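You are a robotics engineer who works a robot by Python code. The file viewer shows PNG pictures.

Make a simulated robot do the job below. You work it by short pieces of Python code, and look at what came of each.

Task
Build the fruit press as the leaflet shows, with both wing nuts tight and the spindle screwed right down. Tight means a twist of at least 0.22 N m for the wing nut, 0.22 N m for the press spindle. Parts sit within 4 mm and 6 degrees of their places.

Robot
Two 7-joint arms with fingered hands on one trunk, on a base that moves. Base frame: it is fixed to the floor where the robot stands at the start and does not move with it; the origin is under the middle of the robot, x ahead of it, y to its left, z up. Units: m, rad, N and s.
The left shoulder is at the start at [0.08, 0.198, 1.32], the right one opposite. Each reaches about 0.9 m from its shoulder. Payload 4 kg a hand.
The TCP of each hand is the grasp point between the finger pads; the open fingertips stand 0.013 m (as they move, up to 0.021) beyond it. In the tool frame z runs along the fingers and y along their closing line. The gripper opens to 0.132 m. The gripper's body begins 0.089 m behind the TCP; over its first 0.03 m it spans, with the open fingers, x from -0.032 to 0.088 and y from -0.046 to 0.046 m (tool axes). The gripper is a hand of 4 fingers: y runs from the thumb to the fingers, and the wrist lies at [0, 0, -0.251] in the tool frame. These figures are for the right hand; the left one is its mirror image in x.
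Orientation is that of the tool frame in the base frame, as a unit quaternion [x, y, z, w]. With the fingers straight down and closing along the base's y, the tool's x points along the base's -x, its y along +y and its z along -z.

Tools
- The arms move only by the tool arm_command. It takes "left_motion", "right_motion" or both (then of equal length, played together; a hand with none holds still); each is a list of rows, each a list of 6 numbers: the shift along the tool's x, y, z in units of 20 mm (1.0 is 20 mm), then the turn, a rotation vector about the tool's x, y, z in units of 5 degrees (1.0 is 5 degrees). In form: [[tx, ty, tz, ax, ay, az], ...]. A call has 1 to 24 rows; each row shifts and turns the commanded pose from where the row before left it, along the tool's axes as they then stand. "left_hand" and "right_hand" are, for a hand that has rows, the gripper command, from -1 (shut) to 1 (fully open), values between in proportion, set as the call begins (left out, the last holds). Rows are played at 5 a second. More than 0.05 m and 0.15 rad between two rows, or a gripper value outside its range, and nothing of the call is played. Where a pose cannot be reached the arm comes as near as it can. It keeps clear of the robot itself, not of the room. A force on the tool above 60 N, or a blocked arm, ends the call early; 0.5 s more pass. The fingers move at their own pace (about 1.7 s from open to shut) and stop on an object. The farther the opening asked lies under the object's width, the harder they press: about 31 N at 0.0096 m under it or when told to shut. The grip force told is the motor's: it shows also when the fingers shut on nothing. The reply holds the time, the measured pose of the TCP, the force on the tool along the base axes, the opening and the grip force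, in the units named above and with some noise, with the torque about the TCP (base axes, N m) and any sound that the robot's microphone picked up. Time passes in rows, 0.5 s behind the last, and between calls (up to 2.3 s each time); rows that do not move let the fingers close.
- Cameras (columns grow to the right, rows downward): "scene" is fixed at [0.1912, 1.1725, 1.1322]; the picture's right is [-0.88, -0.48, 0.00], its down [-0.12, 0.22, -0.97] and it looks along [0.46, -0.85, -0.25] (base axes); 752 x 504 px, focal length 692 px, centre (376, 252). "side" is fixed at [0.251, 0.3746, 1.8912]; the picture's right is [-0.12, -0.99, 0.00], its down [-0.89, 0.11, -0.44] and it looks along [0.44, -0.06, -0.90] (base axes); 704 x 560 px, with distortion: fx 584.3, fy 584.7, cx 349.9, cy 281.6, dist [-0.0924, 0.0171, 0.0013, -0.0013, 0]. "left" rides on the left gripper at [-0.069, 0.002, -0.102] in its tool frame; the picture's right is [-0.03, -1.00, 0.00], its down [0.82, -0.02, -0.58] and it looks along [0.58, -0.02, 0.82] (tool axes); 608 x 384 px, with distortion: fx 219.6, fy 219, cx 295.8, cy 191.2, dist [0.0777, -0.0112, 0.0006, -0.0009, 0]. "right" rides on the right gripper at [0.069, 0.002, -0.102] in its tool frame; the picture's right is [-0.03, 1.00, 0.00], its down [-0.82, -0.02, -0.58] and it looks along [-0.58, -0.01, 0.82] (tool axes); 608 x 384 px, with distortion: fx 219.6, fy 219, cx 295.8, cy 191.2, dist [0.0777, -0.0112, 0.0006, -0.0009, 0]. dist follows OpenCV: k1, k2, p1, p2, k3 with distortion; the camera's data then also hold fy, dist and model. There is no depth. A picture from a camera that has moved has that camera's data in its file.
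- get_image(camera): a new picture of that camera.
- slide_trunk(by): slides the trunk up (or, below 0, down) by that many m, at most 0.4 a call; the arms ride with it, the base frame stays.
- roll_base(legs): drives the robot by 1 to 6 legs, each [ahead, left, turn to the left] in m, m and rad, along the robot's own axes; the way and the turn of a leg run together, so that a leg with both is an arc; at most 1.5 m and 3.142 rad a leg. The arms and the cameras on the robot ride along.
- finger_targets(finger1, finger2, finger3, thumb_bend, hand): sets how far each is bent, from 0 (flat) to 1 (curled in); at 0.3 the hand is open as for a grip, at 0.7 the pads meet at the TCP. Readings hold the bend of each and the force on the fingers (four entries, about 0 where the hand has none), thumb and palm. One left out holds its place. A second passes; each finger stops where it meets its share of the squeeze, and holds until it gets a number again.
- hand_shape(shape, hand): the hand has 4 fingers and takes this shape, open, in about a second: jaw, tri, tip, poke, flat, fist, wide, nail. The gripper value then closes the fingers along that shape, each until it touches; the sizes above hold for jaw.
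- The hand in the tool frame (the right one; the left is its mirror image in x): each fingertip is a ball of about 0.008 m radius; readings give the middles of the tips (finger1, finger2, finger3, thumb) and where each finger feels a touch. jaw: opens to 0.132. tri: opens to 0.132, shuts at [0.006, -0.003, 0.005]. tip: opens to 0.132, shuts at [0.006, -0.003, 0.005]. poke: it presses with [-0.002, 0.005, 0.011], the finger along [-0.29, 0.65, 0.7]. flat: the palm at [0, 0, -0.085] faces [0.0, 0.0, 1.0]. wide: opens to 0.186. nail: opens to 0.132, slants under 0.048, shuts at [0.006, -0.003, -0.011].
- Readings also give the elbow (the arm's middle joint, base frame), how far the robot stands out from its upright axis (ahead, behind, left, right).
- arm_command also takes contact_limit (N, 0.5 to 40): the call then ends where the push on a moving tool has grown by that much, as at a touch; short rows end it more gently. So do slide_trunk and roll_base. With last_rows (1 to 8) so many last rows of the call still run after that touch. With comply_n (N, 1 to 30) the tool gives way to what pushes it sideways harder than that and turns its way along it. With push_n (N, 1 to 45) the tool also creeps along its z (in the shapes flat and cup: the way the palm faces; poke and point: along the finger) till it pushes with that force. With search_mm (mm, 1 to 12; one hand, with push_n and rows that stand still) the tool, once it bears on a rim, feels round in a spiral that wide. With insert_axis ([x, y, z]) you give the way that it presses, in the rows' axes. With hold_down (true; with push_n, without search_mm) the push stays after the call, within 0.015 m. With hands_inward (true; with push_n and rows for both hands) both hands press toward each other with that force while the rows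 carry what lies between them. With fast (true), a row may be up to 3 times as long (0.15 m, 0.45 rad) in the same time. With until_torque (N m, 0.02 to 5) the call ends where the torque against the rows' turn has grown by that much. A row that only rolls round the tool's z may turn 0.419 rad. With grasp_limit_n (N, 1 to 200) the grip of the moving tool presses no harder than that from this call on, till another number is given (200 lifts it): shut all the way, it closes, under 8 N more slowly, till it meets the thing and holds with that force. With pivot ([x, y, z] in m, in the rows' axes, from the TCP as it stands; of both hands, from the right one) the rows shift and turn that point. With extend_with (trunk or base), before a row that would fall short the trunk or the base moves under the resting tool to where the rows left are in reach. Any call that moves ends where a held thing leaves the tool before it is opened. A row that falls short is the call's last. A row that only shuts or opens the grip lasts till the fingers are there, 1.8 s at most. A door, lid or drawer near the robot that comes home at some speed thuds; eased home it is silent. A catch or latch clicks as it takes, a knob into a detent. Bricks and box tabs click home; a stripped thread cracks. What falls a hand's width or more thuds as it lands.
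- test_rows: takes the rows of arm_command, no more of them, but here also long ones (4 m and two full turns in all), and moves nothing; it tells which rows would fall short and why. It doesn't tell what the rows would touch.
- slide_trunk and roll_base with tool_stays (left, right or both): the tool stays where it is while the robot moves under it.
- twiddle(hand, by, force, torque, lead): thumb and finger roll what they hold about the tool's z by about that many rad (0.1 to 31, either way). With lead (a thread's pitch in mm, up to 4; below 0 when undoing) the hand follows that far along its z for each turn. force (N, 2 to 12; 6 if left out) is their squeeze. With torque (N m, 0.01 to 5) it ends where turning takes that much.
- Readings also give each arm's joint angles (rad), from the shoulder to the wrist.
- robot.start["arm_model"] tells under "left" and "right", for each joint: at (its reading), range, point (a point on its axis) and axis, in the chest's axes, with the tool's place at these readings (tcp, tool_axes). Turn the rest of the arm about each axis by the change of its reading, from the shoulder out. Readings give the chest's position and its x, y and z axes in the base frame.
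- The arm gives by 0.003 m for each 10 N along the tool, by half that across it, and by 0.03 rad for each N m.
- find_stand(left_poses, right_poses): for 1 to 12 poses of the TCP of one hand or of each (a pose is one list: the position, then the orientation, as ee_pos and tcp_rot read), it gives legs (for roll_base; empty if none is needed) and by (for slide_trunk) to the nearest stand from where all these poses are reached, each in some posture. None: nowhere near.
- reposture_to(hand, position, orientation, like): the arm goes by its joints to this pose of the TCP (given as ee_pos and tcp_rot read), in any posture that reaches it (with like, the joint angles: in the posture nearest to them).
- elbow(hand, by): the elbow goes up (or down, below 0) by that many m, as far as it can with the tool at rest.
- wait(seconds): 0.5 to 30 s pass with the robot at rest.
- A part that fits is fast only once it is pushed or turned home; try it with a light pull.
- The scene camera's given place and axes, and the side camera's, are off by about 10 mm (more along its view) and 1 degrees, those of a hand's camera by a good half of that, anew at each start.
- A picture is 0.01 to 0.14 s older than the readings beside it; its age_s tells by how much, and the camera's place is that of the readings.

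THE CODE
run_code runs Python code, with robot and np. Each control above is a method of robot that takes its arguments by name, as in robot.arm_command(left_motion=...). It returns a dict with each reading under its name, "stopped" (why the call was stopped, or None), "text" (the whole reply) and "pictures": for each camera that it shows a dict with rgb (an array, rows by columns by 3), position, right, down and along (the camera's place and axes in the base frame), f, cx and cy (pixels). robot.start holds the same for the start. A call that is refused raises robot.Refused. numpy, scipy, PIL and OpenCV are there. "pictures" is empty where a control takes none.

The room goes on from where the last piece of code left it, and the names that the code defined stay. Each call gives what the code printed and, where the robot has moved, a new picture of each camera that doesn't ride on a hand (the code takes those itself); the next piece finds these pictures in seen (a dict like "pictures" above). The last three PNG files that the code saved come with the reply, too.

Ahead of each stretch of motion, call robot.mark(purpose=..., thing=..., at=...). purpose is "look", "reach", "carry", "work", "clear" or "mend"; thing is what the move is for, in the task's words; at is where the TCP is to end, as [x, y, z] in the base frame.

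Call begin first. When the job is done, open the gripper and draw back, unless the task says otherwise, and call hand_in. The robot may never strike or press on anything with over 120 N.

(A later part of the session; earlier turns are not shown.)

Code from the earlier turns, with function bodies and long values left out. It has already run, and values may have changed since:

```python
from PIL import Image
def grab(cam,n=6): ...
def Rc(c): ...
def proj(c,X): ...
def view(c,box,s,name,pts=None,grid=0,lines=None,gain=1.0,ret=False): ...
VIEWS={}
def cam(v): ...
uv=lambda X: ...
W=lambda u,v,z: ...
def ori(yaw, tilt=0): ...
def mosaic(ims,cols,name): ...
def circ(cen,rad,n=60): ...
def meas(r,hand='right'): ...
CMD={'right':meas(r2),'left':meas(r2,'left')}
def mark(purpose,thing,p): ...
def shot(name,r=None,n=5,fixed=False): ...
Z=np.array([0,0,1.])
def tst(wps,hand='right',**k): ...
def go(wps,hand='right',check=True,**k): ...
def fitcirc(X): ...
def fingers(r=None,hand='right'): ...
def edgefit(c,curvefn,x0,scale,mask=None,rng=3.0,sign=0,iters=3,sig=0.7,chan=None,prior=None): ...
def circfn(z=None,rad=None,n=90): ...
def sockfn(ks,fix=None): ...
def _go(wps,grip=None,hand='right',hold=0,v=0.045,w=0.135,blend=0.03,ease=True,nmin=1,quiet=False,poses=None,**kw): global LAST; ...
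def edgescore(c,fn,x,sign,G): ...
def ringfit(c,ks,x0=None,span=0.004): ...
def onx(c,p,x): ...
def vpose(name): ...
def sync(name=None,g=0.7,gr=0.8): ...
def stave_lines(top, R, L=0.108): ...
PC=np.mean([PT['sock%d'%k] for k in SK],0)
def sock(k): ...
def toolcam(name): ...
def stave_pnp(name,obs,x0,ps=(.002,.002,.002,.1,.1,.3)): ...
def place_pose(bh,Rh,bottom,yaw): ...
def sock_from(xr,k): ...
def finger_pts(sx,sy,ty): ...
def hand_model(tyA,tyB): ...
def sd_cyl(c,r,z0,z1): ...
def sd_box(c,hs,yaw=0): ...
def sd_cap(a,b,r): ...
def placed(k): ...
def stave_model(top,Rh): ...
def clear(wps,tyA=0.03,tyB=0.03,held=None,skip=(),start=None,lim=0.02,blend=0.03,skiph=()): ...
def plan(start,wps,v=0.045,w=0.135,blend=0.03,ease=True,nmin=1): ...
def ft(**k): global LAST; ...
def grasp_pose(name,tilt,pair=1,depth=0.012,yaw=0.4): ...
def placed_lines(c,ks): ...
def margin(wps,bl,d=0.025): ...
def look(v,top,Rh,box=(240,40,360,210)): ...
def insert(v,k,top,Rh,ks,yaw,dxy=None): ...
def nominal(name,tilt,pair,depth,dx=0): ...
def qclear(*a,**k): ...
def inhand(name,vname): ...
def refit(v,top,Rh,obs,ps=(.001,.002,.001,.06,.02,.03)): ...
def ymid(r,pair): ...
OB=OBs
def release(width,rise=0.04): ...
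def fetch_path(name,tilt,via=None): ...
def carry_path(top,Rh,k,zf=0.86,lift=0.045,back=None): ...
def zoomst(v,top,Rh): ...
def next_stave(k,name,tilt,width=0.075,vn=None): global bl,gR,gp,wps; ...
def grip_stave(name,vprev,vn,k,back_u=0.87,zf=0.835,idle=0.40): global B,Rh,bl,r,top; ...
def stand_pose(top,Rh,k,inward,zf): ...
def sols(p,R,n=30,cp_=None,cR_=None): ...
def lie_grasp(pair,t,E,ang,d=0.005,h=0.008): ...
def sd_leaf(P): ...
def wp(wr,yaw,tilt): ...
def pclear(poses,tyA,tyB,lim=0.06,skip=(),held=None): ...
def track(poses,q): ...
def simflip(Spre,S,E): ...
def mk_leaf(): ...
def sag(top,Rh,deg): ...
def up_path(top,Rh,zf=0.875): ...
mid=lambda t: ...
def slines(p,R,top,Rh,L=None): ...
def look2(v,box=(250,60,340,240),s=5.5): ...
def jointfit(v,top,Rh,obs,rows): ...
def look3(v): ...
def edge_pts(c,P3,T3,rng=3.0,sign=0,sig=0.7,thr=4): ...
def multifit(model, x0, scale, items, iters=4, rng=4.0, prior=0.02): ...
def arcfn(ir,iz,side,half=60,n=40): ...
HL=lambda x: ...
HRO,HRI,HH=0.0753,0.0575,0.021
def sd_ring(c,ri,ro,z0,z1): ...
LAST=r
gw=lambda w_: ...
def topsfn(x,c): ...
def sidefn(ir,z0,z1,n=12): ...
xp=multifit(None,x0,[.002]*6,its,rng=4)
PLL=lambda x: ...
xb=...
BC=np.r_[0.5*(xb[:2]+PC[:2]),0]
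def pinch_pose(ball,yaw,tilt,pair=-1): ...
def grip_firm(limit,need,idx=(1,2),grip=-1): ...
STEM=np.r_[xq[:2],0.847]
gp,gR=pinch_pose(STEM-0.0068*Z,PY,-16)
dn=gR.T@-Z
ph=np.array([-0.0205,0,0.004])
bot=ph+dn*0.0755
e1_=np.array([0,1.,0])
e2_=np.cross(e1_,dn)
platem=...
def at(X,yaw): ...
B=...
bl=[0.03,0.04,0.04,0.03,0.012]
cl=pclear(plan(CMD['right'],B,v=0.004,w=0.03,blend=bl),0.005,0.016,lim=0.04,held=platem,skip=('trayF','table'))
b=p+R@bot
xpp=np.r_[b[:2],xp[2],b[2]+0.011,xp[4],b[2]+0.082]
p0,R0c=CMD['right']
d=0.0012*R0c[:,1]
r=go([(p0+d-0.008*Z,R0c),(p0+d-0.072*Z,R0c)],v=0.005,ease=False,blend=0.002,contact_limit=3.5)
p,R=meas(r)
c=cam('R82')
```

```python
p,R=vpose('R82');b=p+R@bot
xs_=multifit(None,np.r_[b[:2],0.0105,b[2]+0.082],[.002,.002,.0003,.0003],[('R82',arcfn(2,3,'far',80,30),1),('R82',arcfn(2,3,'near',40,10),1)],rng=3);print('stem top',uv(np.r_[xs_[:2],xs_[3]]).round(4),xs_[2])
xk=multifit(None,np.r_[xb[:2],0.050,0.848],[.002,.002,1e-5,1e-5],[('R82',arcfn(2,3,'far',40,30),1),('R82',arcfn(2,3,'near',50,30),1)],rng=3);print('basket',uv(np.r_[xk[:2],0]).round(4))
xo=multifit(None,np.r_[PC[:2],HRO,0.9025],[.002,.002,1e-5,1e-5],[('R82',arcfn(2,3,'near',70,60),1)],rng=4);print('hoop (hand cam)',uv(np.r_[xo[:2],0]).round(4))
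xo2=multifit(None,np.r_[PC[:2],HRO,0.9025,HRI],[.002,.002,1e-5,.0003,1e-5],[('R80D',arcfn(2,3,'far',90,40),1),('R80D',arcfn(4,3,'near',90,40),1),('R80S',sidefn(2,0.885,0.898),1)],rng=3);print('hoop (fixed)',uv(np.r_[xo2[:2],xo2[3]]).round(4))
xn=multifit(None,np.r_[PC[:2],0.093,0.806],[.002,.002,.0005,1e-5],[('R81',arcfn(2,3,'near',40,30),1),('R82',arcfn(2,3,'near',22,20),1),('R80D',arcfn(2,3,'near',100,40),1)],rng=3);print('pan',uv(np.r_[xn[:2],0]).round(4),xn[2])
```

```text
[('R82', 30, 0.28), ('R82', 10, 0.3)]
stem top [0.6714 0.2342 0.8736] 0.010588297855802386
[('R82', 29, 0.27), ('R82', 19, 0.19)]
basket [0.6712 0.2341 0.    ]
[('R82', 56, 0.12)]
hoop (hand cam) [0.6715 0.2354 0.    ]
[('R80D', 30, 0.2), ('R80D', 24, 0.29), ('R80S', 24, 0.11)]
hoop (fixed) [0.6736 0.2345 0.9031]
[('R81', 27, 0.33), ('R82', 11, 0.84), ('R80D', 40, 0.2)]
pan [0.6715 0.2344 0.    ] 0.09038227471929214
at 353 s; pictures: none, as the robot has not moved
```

```python
sync('R82',.5,.6);p0,R0c=CMD['right'];mark('clear','press plate',p0+0.06*Z)
r=go([],hold=1,grip=gw(0.026));fingers()
assert max(r['right_finger forces'][:5])<1.5
r=go([(p0+0.06*Z,R0c)],v=0.02)
OB['pstem']=sd_cyl(uv(PC),0.0105,0.79,0.874)
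shot('R83',fixed=True);c=cam('R83')
xs_=multifit(None,np.r_[PC[:2],0.0105,0.8736],[.002,.002,.0003,.0003],[('R83',arcfn(2,3,'far',80,30),1),('R83',arcfn(2,3,'near',40,10),1)],rng=3);print('stem top',uv(np.r_[xs_[:2],xs_[3]]).round(4),xs_[2])
view(c,(150,40,450,290),4,'a.png',gain=1.4)
S1=W(0.7525,-0.3116,0.9138);S2=W(0.7023,-0.3121,0.9138);cand=[]
for n,(kind,cd,*_) in VIEWS.items():
    if kind!='right': continue
    c=cam(n);d=S2-0.07*Z-c['position']
    if min((X-c['position'])@c['along'] for X in (S1,S2))<0.05: continue
    pp=proj(c,np.array([S1,S2,S1-0.148*Z,S2-0.148*Z]));ins=((pp[:,0]>0)&(pp[:,0]<608)&(pp[:,1]>0)&(pp[:,1]<384)).mean()
    if ins>0.7: cand.append((round(np.linalg.norm(d),3),n,round(ins,2),pp.mean(0).round()))
cand.sort();print(cand)
mosaic([view(cam('R80D' if 0 else 'R76D'),(520,205,620,330),7,None,ret=True,gain=1.2,grid=10),view(cam('F1S'),(410,175,530,290),7.6,None,ret=True,gain=1.2,grid=10)],2,'b.png')
```

```text
t 354.0 stop None uvz [0.6661 0.2536 0.8752] F [-0.7, 0.2, 0.5] T [0.03, -0.02, 0.02] w 0.0259 g 0.1 q [-0.091, -0.012, 1.105, 0.653, 0.862, -1.937, 1.211]
  err mm [-0.4  0.9 -0.7] deg [ 0.02 -0.07  0.19] {'right_mean force': [-0.24, 0.09, 0.24], "right joints allow a turn about the tool's z of": [1.92, -4.363]}
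  bend [0.62, 0.62, 0.62, 0.62] forces [0.3, 0.1, 0.0, 0.0, 0.0, 0.0] tips [[0.0178, 0.0207, 0.0047], [-0.0177, 0.0224, 0.0054], [-0.0182, -0.0212, 0.0042], [0.0178, -0.0197, 0.0052]] touch [[0.0231, 0.0462, -0.0149], None, None, None]
t 356.1 stop None uvz [0.6651 0.2542 0.9348] F [1.4, -0.9, 0.8] T [0.0, 0.0, -0.03] w 0.0255 g 0.0 q [-0.093, -0.021, 1.262, 0.616, 0.951, -2.1, 1.326]
  err mm [-1.4  1.6 -1.1] deg [ 0.02 -0.07  0.19] {"right joints allow a turn about the tool's z of": [1.745, -4.712]}
[('R83', 30, 0.11), ('R83', 10, 0.43)]
stem top [0.6717 0.2346 0.8736] 0.010626075005314062
[(np.float64(0.256), 'R28', np.float64(0.75), array([300., 299.])), (np.float64(0.256), 'R29', np.float64(0.75), array([300., 300.])), (np.float64(0.277), 'R77', np.float64(0.75), array([ 29., 231.])), (np.float64(0.572), 'R0', np.float64(1.0), array([262., 333.])), (np.float64(0.611), 'R50', np.float64(1.0), array([135., 283.]))]
at 356 s; pictures: scene, side, a.png, b.png
```

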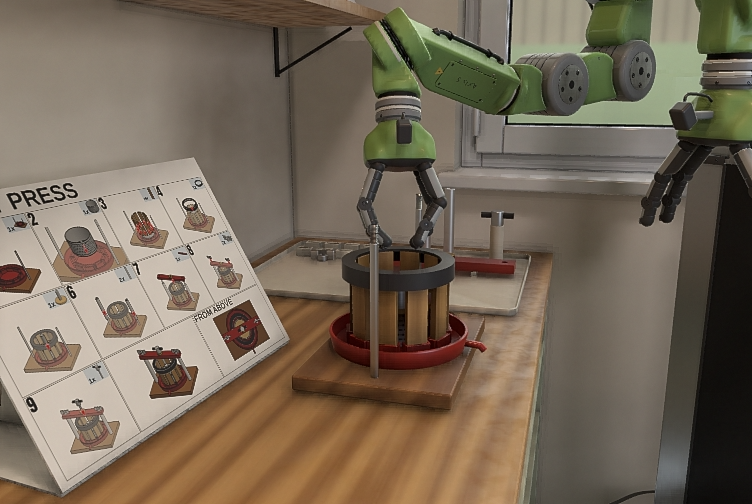

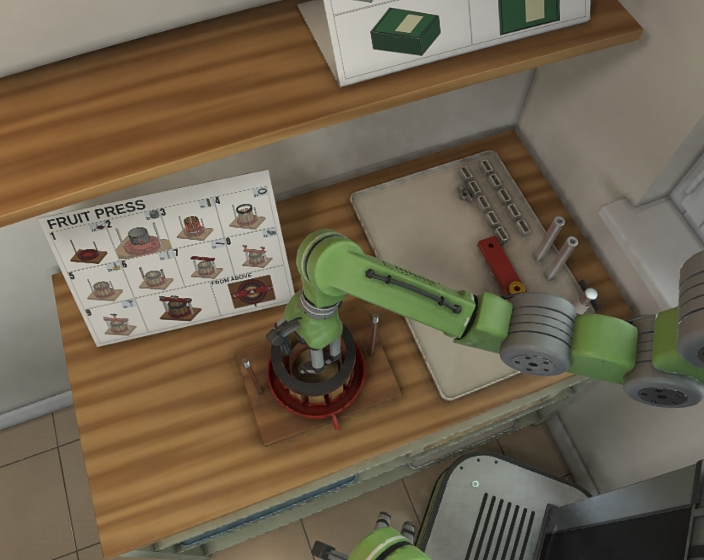

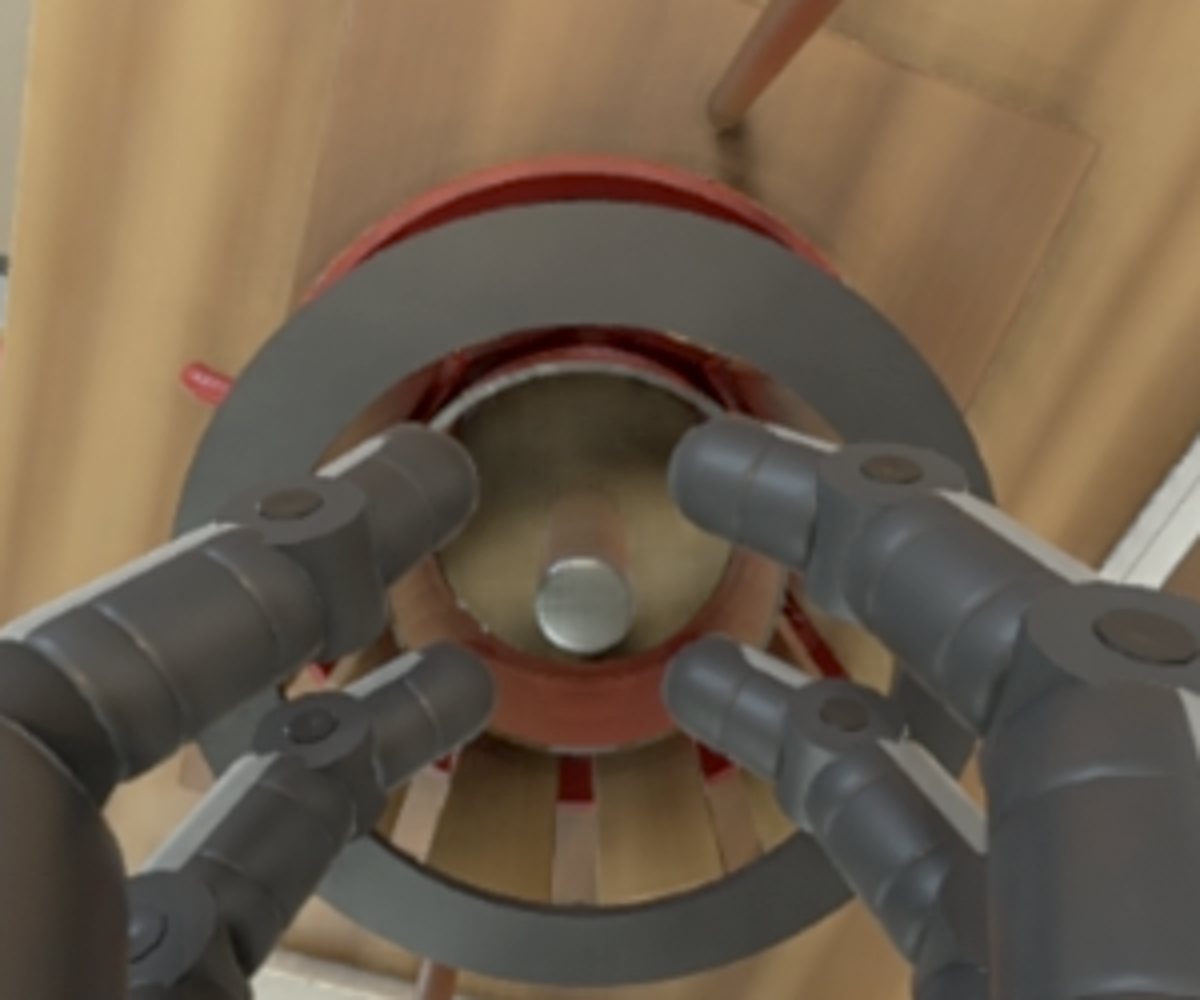

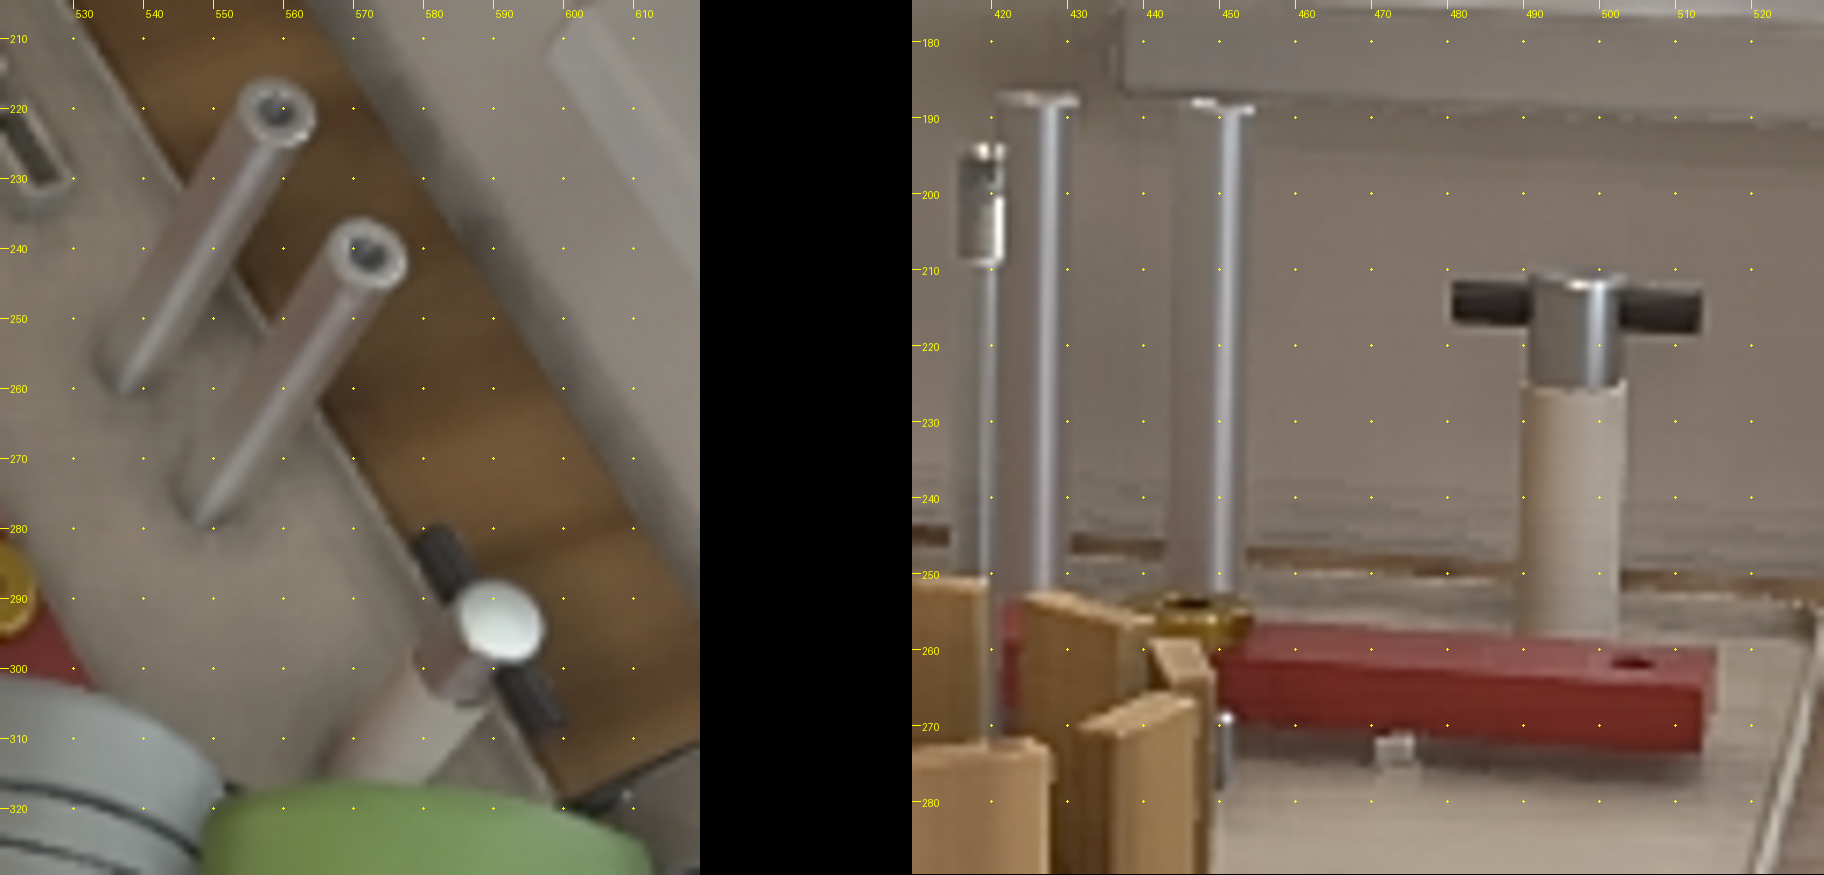

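```python
sync('R83',.5,.6);p0,R0c=CMD['right']
RL=W(0.6739,0.3491,0.972);RR=W(0.6712,0.1192,0.972)
def tt(wps,dz=0,**k):
    w_=[(p-dz*Z,R) for p,R in wps];t=tst(w_,v=0.06,w=0.2,**k);return None if t is None else t[:230]
up=(p0+0.09*Z,ori(-50,-8))
for dz in (0,0.05,0.10):
    print('trunk +',dz)
    for nm,S_ in (('far',S1),('near',S2)):
        for tilt in (0,-12):
            g=pinch_pose(S_-0.01*Z,0,tilt,1)
            print(' ',nm,tilt,tt([up,(W(0.77,0.0,1.0),g[1]),(g[0]+0.05*Z,g[1]),g,(g[0]+0.05*Z,g[1])],dz))
    for nm,R_ in (('L',RL),('R',RR)):
        g=pinch_pose(R_+0.16*Z,0,0,1)
        print(' ',nm,tt([up,g,(g[0]-0.215*Z,g[1])],dz))
    for yaw in (90,-90):
        print('  spindle',yaw,tt([up,(W(0.77,0.0,1.0),ori(yaw/2)),(W(0.68,-0.28,0.98),ori(yaw)),(W(0.6024,-0.3143,0.95),ori(yaw)),(W(0.6024,-0.3143,0.86),ori(yaw))],dz))
    print('  beam',tt([up,(W(0.77,0.0,1.0),ori(0)),(W(0.69,-0.215,0.9),ori(0)),(W(0.69,-0.215,0.785),ori(0))],dz))
```

```text
trunk + 0
  far 0 None
  far -12 row 8, 9, 10, 11, 12, 13, 14, 15, 16 (row 8: joint 3, 6 at its end (1 is at the shoulder); short by 0.05 m and 0.087 rad; another posture of the arm reaches the last pose; with extend_with the robot looks for a place from which th
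  near 0 None
  near -12 row 8, 9, 10, 11, 12, 13, 14, 15, 16, 17 (row 8: joint 3, 6 at its end (1 is at the shoulder); short by 0.029 m and 0.087 rad; the last pose is in reach with the trunk moved by 0.05 m; with extend_with the robot looks for a place 
  L None
  R row 6, 7, 8, 9 (row 6: joint 3, 6 at its end (1 is at the shoulder); short by 0.034 m and 0.175 rad; another posture of the arm reaches the last pose; with extend_with the robot looks for a place from which the rows are in reach)
  spindle 90 row 13, 14, 15, 16, 17, 18, 19, 20, 21, 22 (row 13: joint 3, 6 at its end (1 is at the shoulder); short by 0.019 m and 0.052 rad; another posture of the arm reaches the last pose; with extend_with the robot looks for a place from 
  spindle -90 row 9, 10, 11, 12, 13, 14, 15, 16, 17, 18 (row 9: joint 3, 6 at its end (1 is at the shoulder); short by 0.028 m and 0.07 rad; another posture of the arm reaches the last pose; with extend_with the robot looks for a place from whi
  beam None
trunk + 0.05
  far 0 None
  far -12 None
  near 0 None
  near -12 None
  L None
  R row 7, 8 (row 7: joint 3, 6 at its end (1 is at the shoulder); short by 0.036 m and 0.192 rad; another posture of the arm reaches the last pose; with extend_with the robot looks for a place from which the rows are in reach)
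  spindle 90 row 15, 16, 17, 18, 19, 20, 21, 22 (row 15: the arm would meet the robot's body; short by 0.026 m and 0.07 rad; another posture of the arm reaches the last pose; with extend_with the robot looks for a place from which the rows are
  spindle -90 row 11, 12, 13, 14, 15, 16, 17, 18 (row 11: the arm would meet the robot's body; short by 0.038 m and 0.087 rad; another posture of the arm reaches the last pose; with extend_with the robot looks for a place from which the rows ar
  beam None
trunk + 0.1
  far 0 None
  far -12 None
  near 0 None
  near -12 None
  L row 13 (row 13: the arm is stretched; short by 0.014 m and 0.0 rad; the last pose is in reach with the trunk moved by -0.05 m; with extend_with the robot looks for a place from which the rows are in reach)
  R None
  spindle 90 None
  spindle -90 None
  beam None
at 356 s; pictures: scene, side
```

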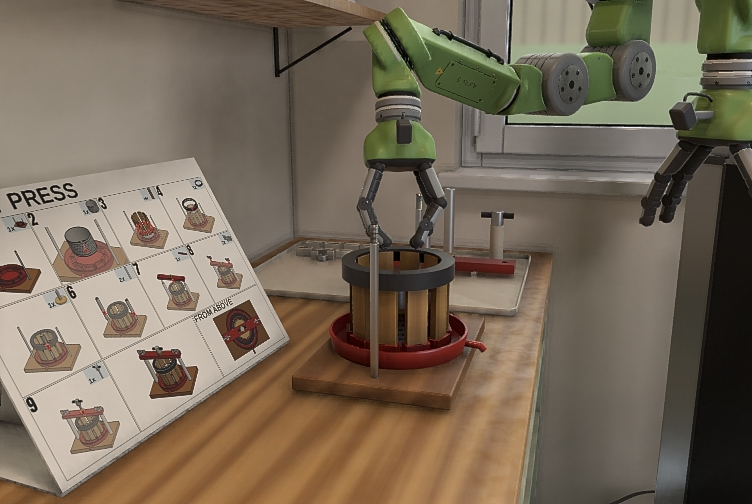

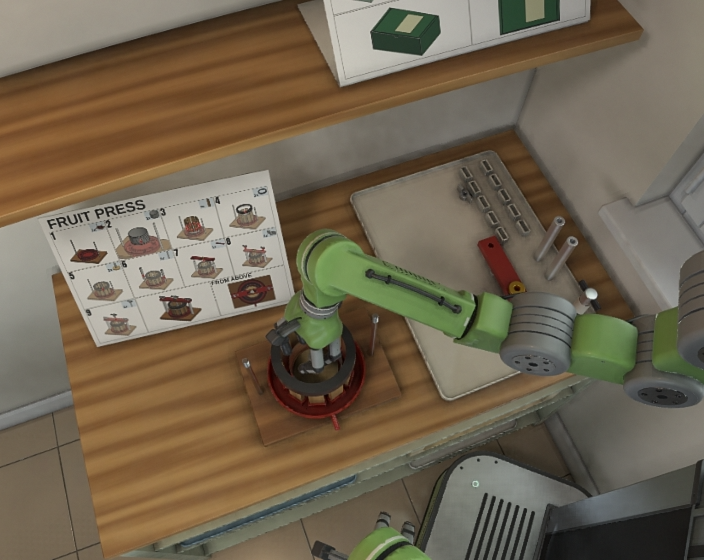

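```python
xsl=[]
for S_ in (S1,S2):
    x_=multifit(None,np.r_[S_[:2],0.0107,0.9138],[.002,.002,.0003,.001],[('R76D',arcfn(2,3,'far',100,30),1),('R76D',sidefn(2,0.80,0.90),0.7),('F1S',sidefn(2,0.83,0.905),1)],rng=2);xsl.append(x_);print(uv(np.r_[x_[:2],x_[3]]).round(4),x_[2])
OB['sleeve1']=sd_cyl(uv(S1),0.0107,0.765,0.914);OB['sleeve2']=sd_cyl(uv(S2),0.0107,0.765,0.914)
gp,gR=pinch_pose(S1-0.012*Z,0,0,1)
A=[(W(0.70,0.24,0.965),ori(-62,-13)),(W(0.765,0.13,0.985),ori(-35,-3)),(W(0.78,-0.12,0.975),gR),(gp+0.06*Z,gR),(gp+0.012*Z+0.012*Z,gR)];blA=[0.03,0.05,0.05,0.02]
ps=plan(CMD['right'],A,v=0.004,w=0.03,blend=blA)
cl=pclear(ps+[(gp,gR)],0.029,0.029,lim=0.04);print(cl,tst(A+[(gp,gR)],blend=blA+[0.001]),margin(A,blA))
g=pinch_pose(RL+0.147*Z,0,0,1)
B=[(gp+0.05*Z,gR),(W(0.775,-0.15,0.965),gR),(W(0.765,0.08,1.03),gR),(W(0.745,0.22,1.10),gR),(g[0]+0.012*Z,gR),g];bl=[0.02,0.05,0.05,0.05,0.005]
slm=[[0.018,0,z,0.0107] for z in np.linspace(0.004,0.131,16)]
print(pclear(plan((gp,gR),B,v=0.004,blend=bl),0.017,0.005,lim=0.04,held=slm,skip=('sleeve1','trayF','table')),tst(A+[(gp,gR)]+B,v=0.08,w=0.3))
```

```text
[('R76D', 30, 0.15), ('R76D', 19, 0.21), ('F1S', 12, 0.4)]
[ 0.75   -0.3084  0.9184] 0.0110214605665068
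[('R76D', 30, 0.2), ('R76D', 13, 0.18), ('F1S', 9, 0.1)]
[ 0.7018 -0.3113  0.9143] 0.01114707340527602
[(10.3, 'sleeve1', 'fingerA-1', 1.0), (21.8, 'sill', 'fingerA-1', 1.0), (27.4, 'hoop', 'fingerA-1', 0.0), (31.9, 'shelf', 'wrist', 0.57), (32.4, 's2', 'fingerA-1', 0.0), (32.4, 's8', 'fingerB+1', 0.0), (32.5, 's0', 'fingerA+1', 0.0), (32.7, 's9', 'fingerA+1', 0.0), (33.3, 's1', 'fingerA-1', 0.0), (33.3, 's3', 'fingerB-1', 0.0), (34.1, 'rodR', 'fingerA-1', 0.21), (38.1, 's4', 'fingerB-1', 0.0), (38.4, 's7', 'fingerB+1', 0.02), (39.0, 'sleeve2', 'fingerA-1', 1.0)] None None
[(10.3, 'rodL', 'held', 1.0), (21.1, 'beam', 'held', 0.16), (25.0, 'sill', 'fingerA-1', 0.0), (28.8, 'sleeve2', 'held', 0.0), (32.1, 'hoop', 'held', 0.7), (37.9, 'shelf', 'wrist', 0.36)] None
at 356 s; pictures: scene, side
```

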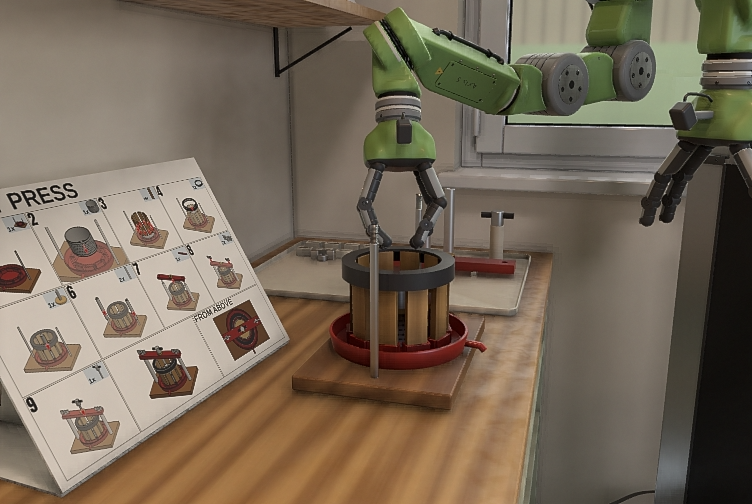

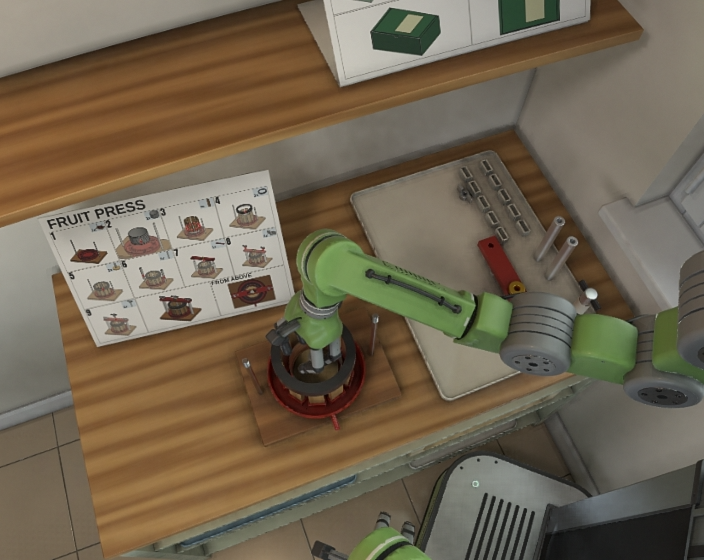

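```python
import inspect
print([ (uv(p[0]).round(4)) for p in A], blA)
print([ (uv(p[0]).round(4)) for p in B], bl)
print(uv(gp), slm)
print(OB.keys())
```

```text
[array([0.7  , 0.24 , 0.965]), array([0.765, 0.13 , 0.985]), array([ 0.78 , -0.12 ,  0.975]), array([ 0.7705, -0.3116,  0.9668]), array([ 0.7705, -0.3116,  0.9308])] [0.03, 0.05, 0.05, 0.02]
[array([ 0.7705, -0.3116,  0.9568]), array([ 0.775, -0.15 ,  0.965]), array([0.765, 0.08 , 1.03 ]), array([0.745, 0.22 , 1.1  ]), array([0.6919, 0.3491, 1.136 ]), array([0.6919, 0.3491, 1.124 ])] [0.02, 0.05, 0.05, 0.05, 0.005]
[ 0.7705 -0.3116  0.9068] [[0.018, 0, np.float64(0.004), 0.0107], [0.018, 0, np.float64(0.012466666666666668), 0.0107], [0.018, 0, np.float64(0.020933333333333335), 0.0107], [0.018, 0, np.float64(0.029400000000000003), 0.0107], [0.018, 0, np.float64(0.03786666666666667), 0.0107], [0.018, 0, np.float64(0.04633333333333334), 0.0107], [0.018, 0, np.float64(0.0548), 0.0107], [0.018, 0, np.float64(0.06326666666666668), 0.0107], [0.018, 0, np.float64(0.07173333333333334), 0.0107], [0.018, 0, np.float64(0.08020000000000001), 0.0107], [0.018, 0, np.float64(0.08866666666666667), 0.0107], [0.018, 0, np.float64(0.09713333333333335), 0.0107], [0.018, 0, np.float64(0.10560000000000001), 0.0107], [0.018, 0, np.float64(0.11406666666666668), 0.0107], [0.018, 0, np.float64(0.12253333333333336), 0.0107], [0.018, 0, np.float64(0.131), 0.0107]]
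dict_keys(['rodL', 'rodR', 'sleeve1', 'sleeve2', 'spindle', 'beam', 'nut2', 'nut1', 'basket', 'pan', 'table', 'shelf', 'bracket', 'wallR', 'wallB', 'sill', 'leaflet', 'hB5', 'hA4', 'hB4', 'hA3', 'hB3', 'hA2', 'hB2', 'hA1', 'hB1', 's6', 's7', 's3', 's5', 's0', 's1', 's2', 's4', 's9', 'board', 's8', 'trayL', 'trayB', 'trayF', 'hoop', 'pstem'])
at 356 s; pictures: none, as the robot has not moved
```

```python
cS=grab('scene',3)[0];cD=grab('side',3)[0]
view(cS,(0,0,752,504),1.6,'s.png',gain=1.1)
view(cD,(0,0,704,560),1.6,'d.png',gain=1.1)
print(pclear(plan(A,blend=blA),0.03,0.03) if False else '')
```

```text
at 356 s; pictures: s.png, d.png
```

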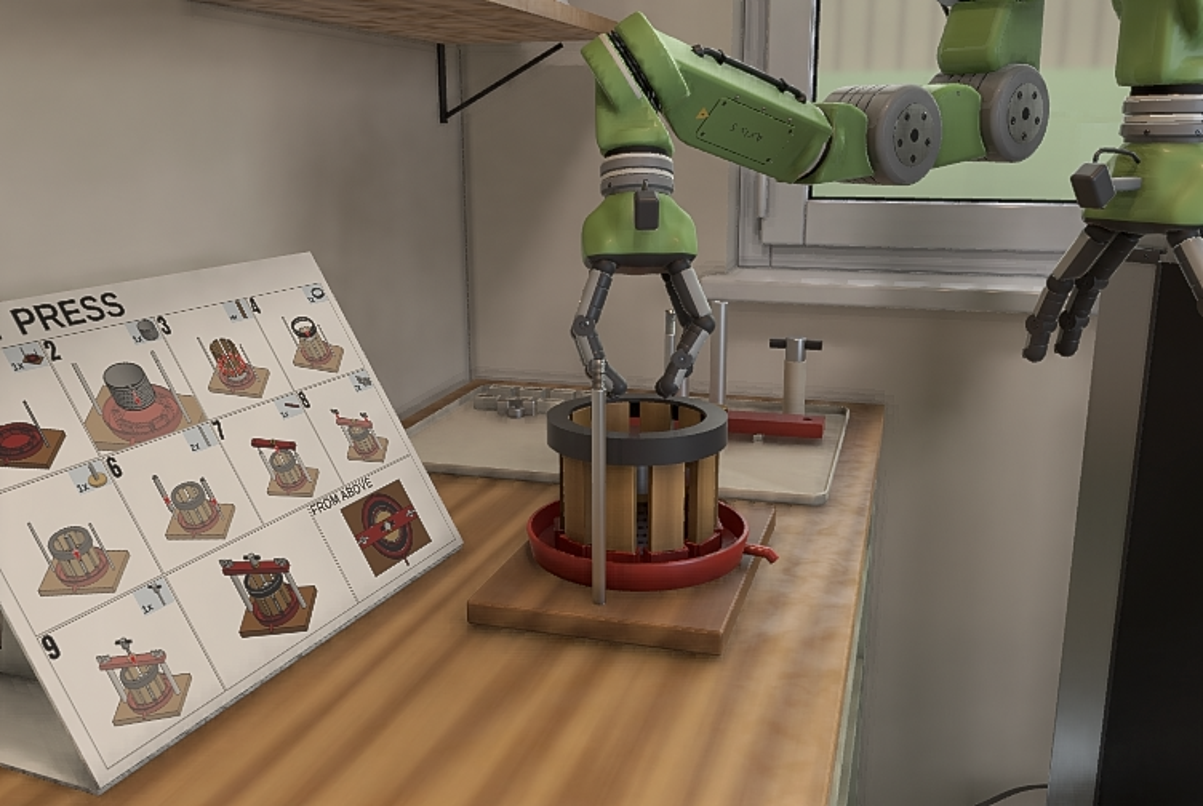

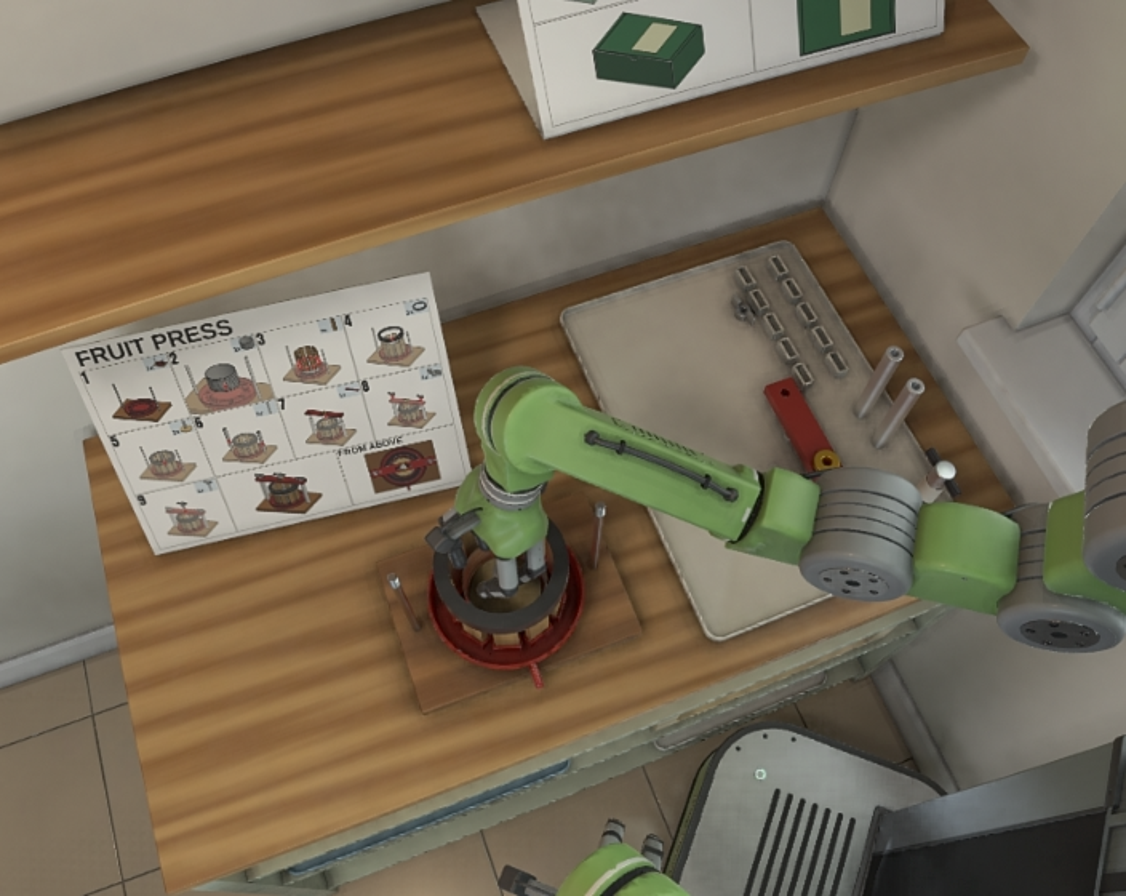

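```python
mark('reach','sleeve',gp); r=go(A,blend=blA,grip=gw(0.042)); fingers()
c=shot('R84',fixed=True)
def slines(c,x,r=0.011):
    return [proj(c,circ(np.array([x[0],x[1],x[2]]),r))] 
view(c,(0,0,608,384),2,'h.png',pts=proj(c,np.array([S1,S2])) if np.ndim(S1)==1 and len(S1)==3 else None,gain=1.2)
print(S1,S2,uv(S1))
```

```text
t 360.4 stop None uvz [ 0.7707 -0.3129  0.9299] F [-0.3, -0.6, 0.7] T [-0.01, 0.01, 0.0] w 0.0418 g 0.0 q [1.159, -0.405, 1.395, 0.979, 1.061, -2.592, -0.841]
  err mm [ 0.2 -1.3 -0.9] deg [ 0.24  0.09 -0.32] {"right joints allow a turn about the tool's z of": [4.014, -2.269]}
  bend [0.57, 0.57, 0.57, 0.57] forces [0.0, 0.1, 0.1, 0.0, 0.0, 0.0] tips [[0.0178, 0.0292, 0.0056], [-0.018, 0.0289, 0.0059], [-0.0179, -0.0293, 0.005], [0.0181, -0.0297, 0.0049]] touch None
[ 0.8032 -0.1351  0.9138] [ 0.7544 -0.1468  0.9138] [ 0.7525 -0.3116  0.9138]
at 360 s; pictures: scene, side, h.png
```

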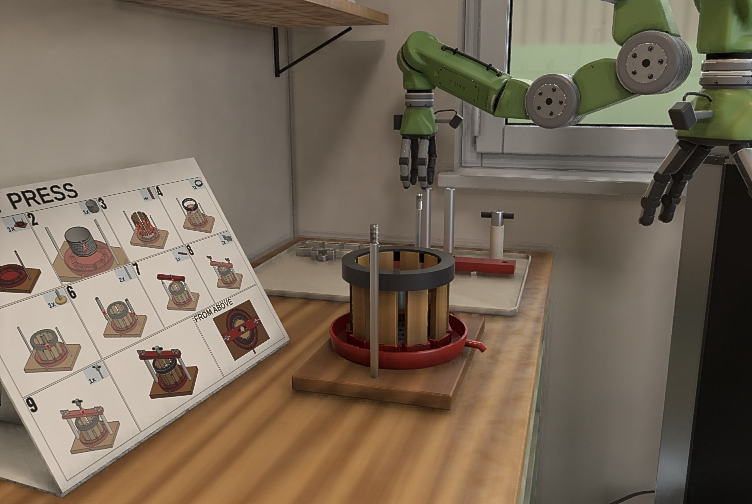

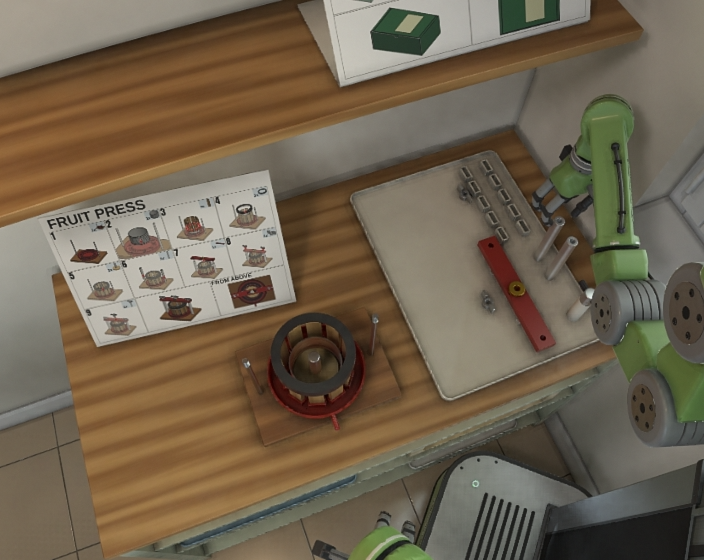

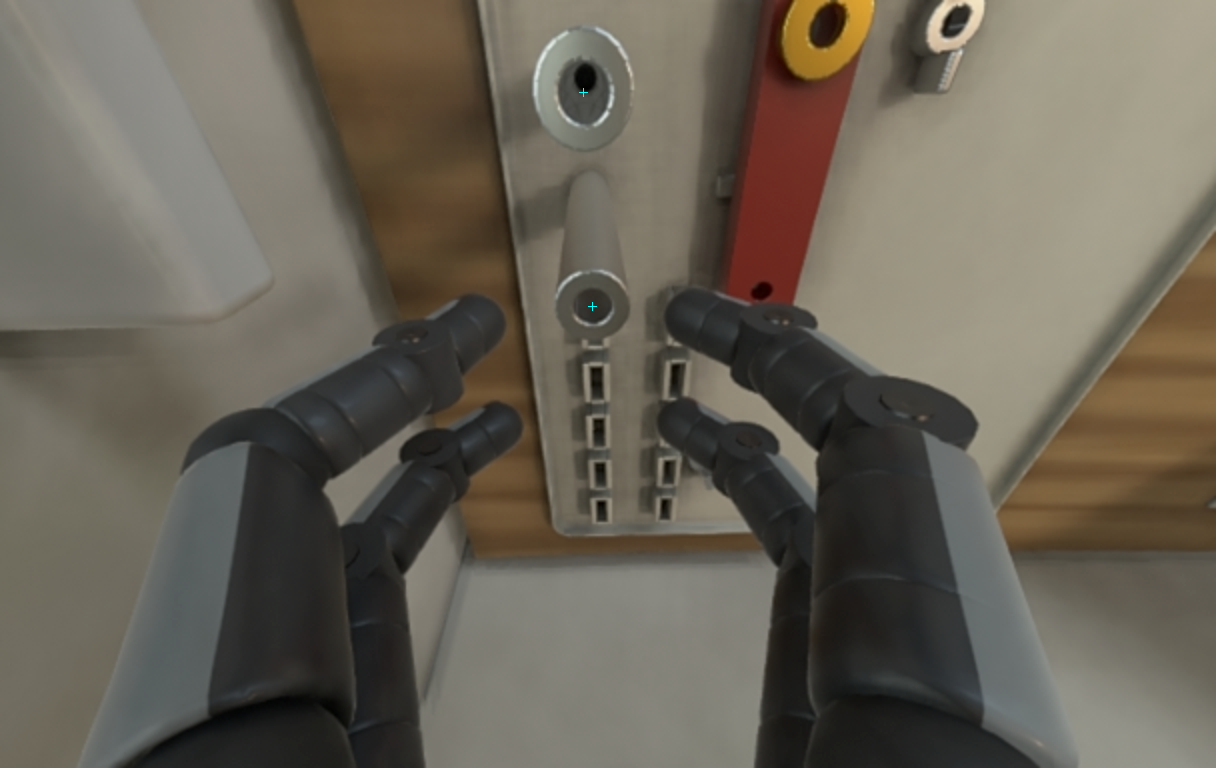

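```python
x0=np.array([S1[0],S1[1],0.0108,0.9138,0.006])
x=multifit(None,x0,[0.002,0.002,0.001,0.003,0.001],[('R84',arcfn(2,3,'far',85,30),1),('R84',arcfn(4,3,'far',180,40),0.5),('R84',arcfn(2,3,'near',50,20),0.5),('R84',sidefn(2,0.775,0.89),1),('R84',arcfn(2,0.765,'near',60,14),1)],rng=3)
print(uv(np.r_[x[:2],x[3]]),x[2],x[4]);xS1=x
x0=np.array([S2[0],S2[1],0.0108,0.9138,0.006])
x=multifit(None,x0,[0.002,0.002,0.001,0.0001,0.001],[('R84',arcfn(2,3,'far',180,60),1),('R84',arcfn(4,3,'far',180,40),0.5)],rng=3)
print(uv(np.r_[x[:2],x[3]]),x[2],x[4]);xS2=x
c=cam('R84')
L=[]
for x in (xS1,xS2):
    L+=[proj(c,circ(np.r_[x[:2],x[3]],x[2])),proj(c,circ(np.r_[x[:2],x[3]],x[4])),proj(c,circ(np.r_[x[:2],0.765],x[2])),proj(c,circ(np.r_[x[:2],0.765],x[4]))]
a=view(c,(230,0,370,190),5,None,lines=L,gain=1.2,ret=True);b=view(c,(230,0,370,190),5,None,gain=1.2,ret=True)
im=Image.new('RGB',(a.width*2,a.height));im.paste(a,(0,0));im.paste(b,(a.width,0));im.save('h.png')
print(uv(c['position']),uv(vpose('R84')[0]))
```

```text
[('R84', 23, 0.19), ('R84', 40, 0.51), ('R84', 20, 1.09), ('R84', 16, 0.35), ('R84', 13, 0.29)]
[ 0.7553 -0.3118  0.9084] 0.011325491635285356 0.005742328243353835
[('R84', 52, 0.18), ('R84', 39, 0.67)]
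[ 0.7023 -0.3123  0.9138] 0.010399403465534439 0.005665891508482938
[ 0.6974 -0.311   1.0303] [ 0.7702 -0.3135  0.9299]
at 360 s; pictures: h.png
```

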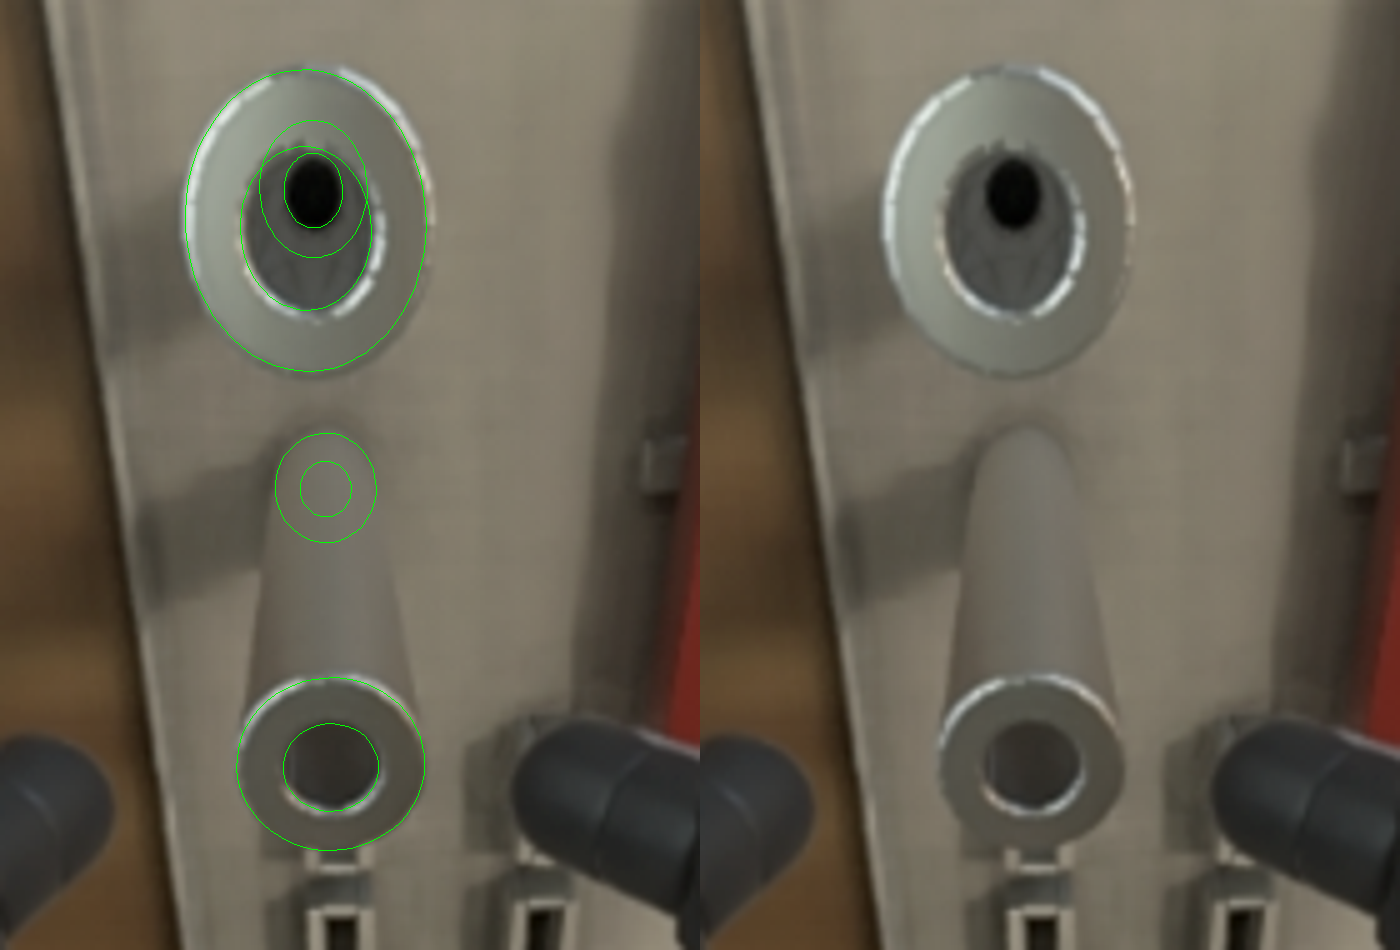

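```python
gp,gR=pinch_pose(W(0.7530,-0.3108,0.9018),0,0,+1)
r=go([(gp,gR)],v=0.02,contact_limit=3);fingers()
c=shot('R85')
view(c,(200,60,400,260),4,'h.png',gain=1.2)
```

```text
t 361.8 stop None uvz [ 0.7706 -0.3115  0.9051] F [0.0, -0.1, 0.1] T [0.0, 0.0, 0.01] w 0.0418 g 0.0 q [1.155, -0.389, 1.3, 1.023, 0.998, -2.515, -0.901]
  err mm [-0.4 -0.7 -1.7] deg [ 0.24  0.09 -0.32] {"right joints allow a turn about the tool's z of": [4.014, -2.269]}
  bend [0.57, 0.57, 0.57, 0.57] forces [0.1, 0.1, 0.0, 0.0, 0.0, 0.0] tips [[0.0178, 0.0292, 0.0056], [-0.018, 0.0289, 0.0059], [-0.0179, -0.0293, 0.005], [0.0181, -0.0297, 0.0049]] touch None
at 362 s; pictures: scene, side, h.png
```

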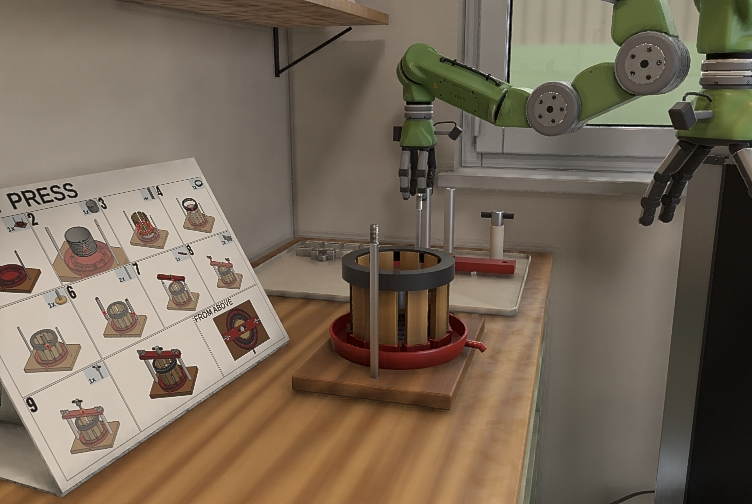

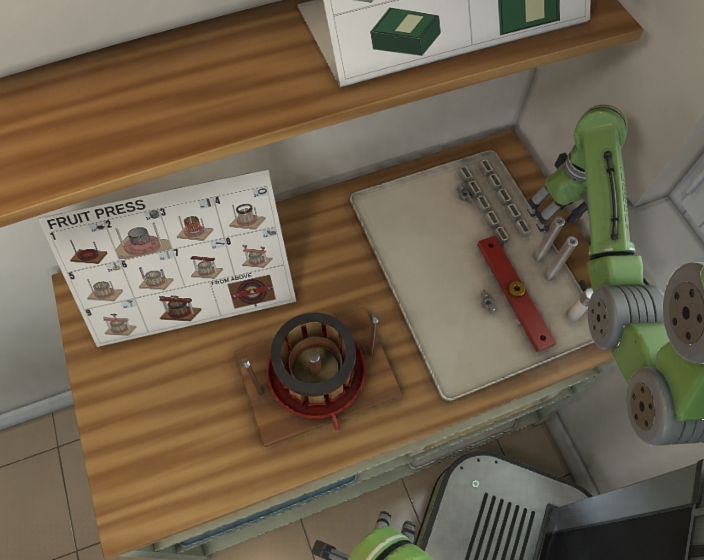

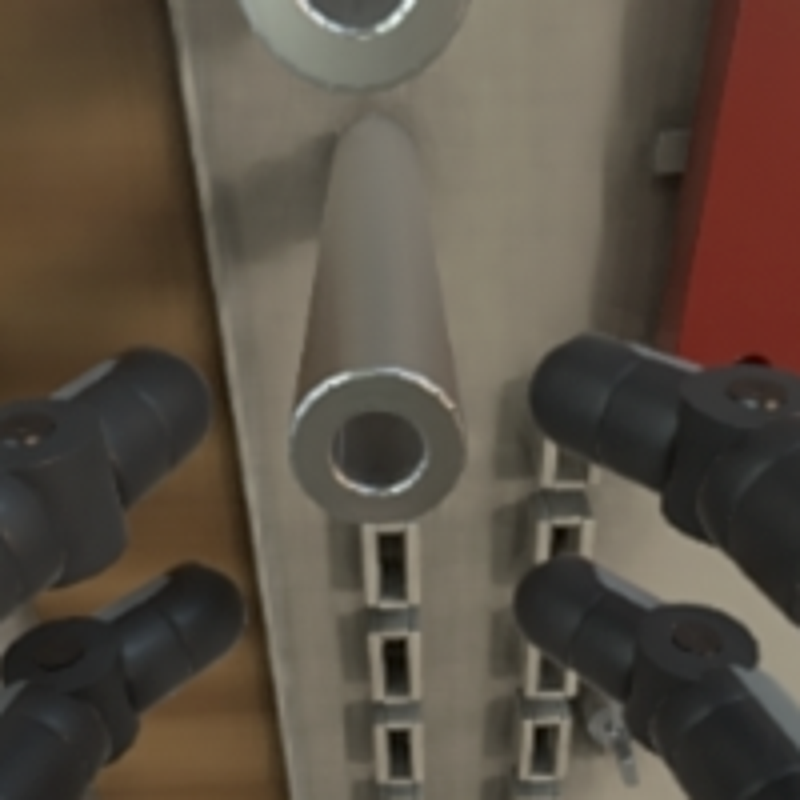

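```python
x0=np.array([S1[0],S1[1],0.0108,0.9138,0.006])
it=[]
for v_ in ('R84','R85'):
    it+=[(v_,arcfn(2,3,'far',85,30),1),(v_,sidefn(2,0.83,0.89),1)]
x=multifit(None,x0,[0.002,0.002,0.001,0.003,0.001],it,rng=3);print(uv(np.r_[x[:2],x[3]]),x[2])
x=multifit(None,x0,[0.002,0.002,0.001,0.0001,0.001],it[2:],rng=3);print(uv(np.r_[x[:2],x[3]]),x[2])
p,R=vpose('R85');print('in tool',R.T@(np.r_[x[:2],0.900]-p))
c=cam('R85')
tips=[p+R@np.array(t) for t in LAST['right_fingertips']]
view(c,(220,100,380,240),6,'h.png',gain=1.2,pts=proj(c,np.array(tips+[np.r_[x[:2],0.900]])),lines=[proj(c,circ(np.r_[x[:2],x[3]],x[2])),proj(c,circ(np.r_[x[:2],0.9],x[2]))]+[proj(c,circ(t,0.008)) for t in tips])
```

```text
[('R84', 23, 0.29), ('R84', 19, 0.19), ('R85', 25, 0.29), ('R85', 20, 0.27)]
[ 0.7534 -0.3119  0.9124] 0.011062339593151645
[('R85', 25, 0.21), ('R85', 20, 0.21)]
[ 0.7525 -0.312   0.9138] 0.010900074939351483
in tool [0.0184 0.0005 0.0063]
at 362 s; pictures: h.png
```

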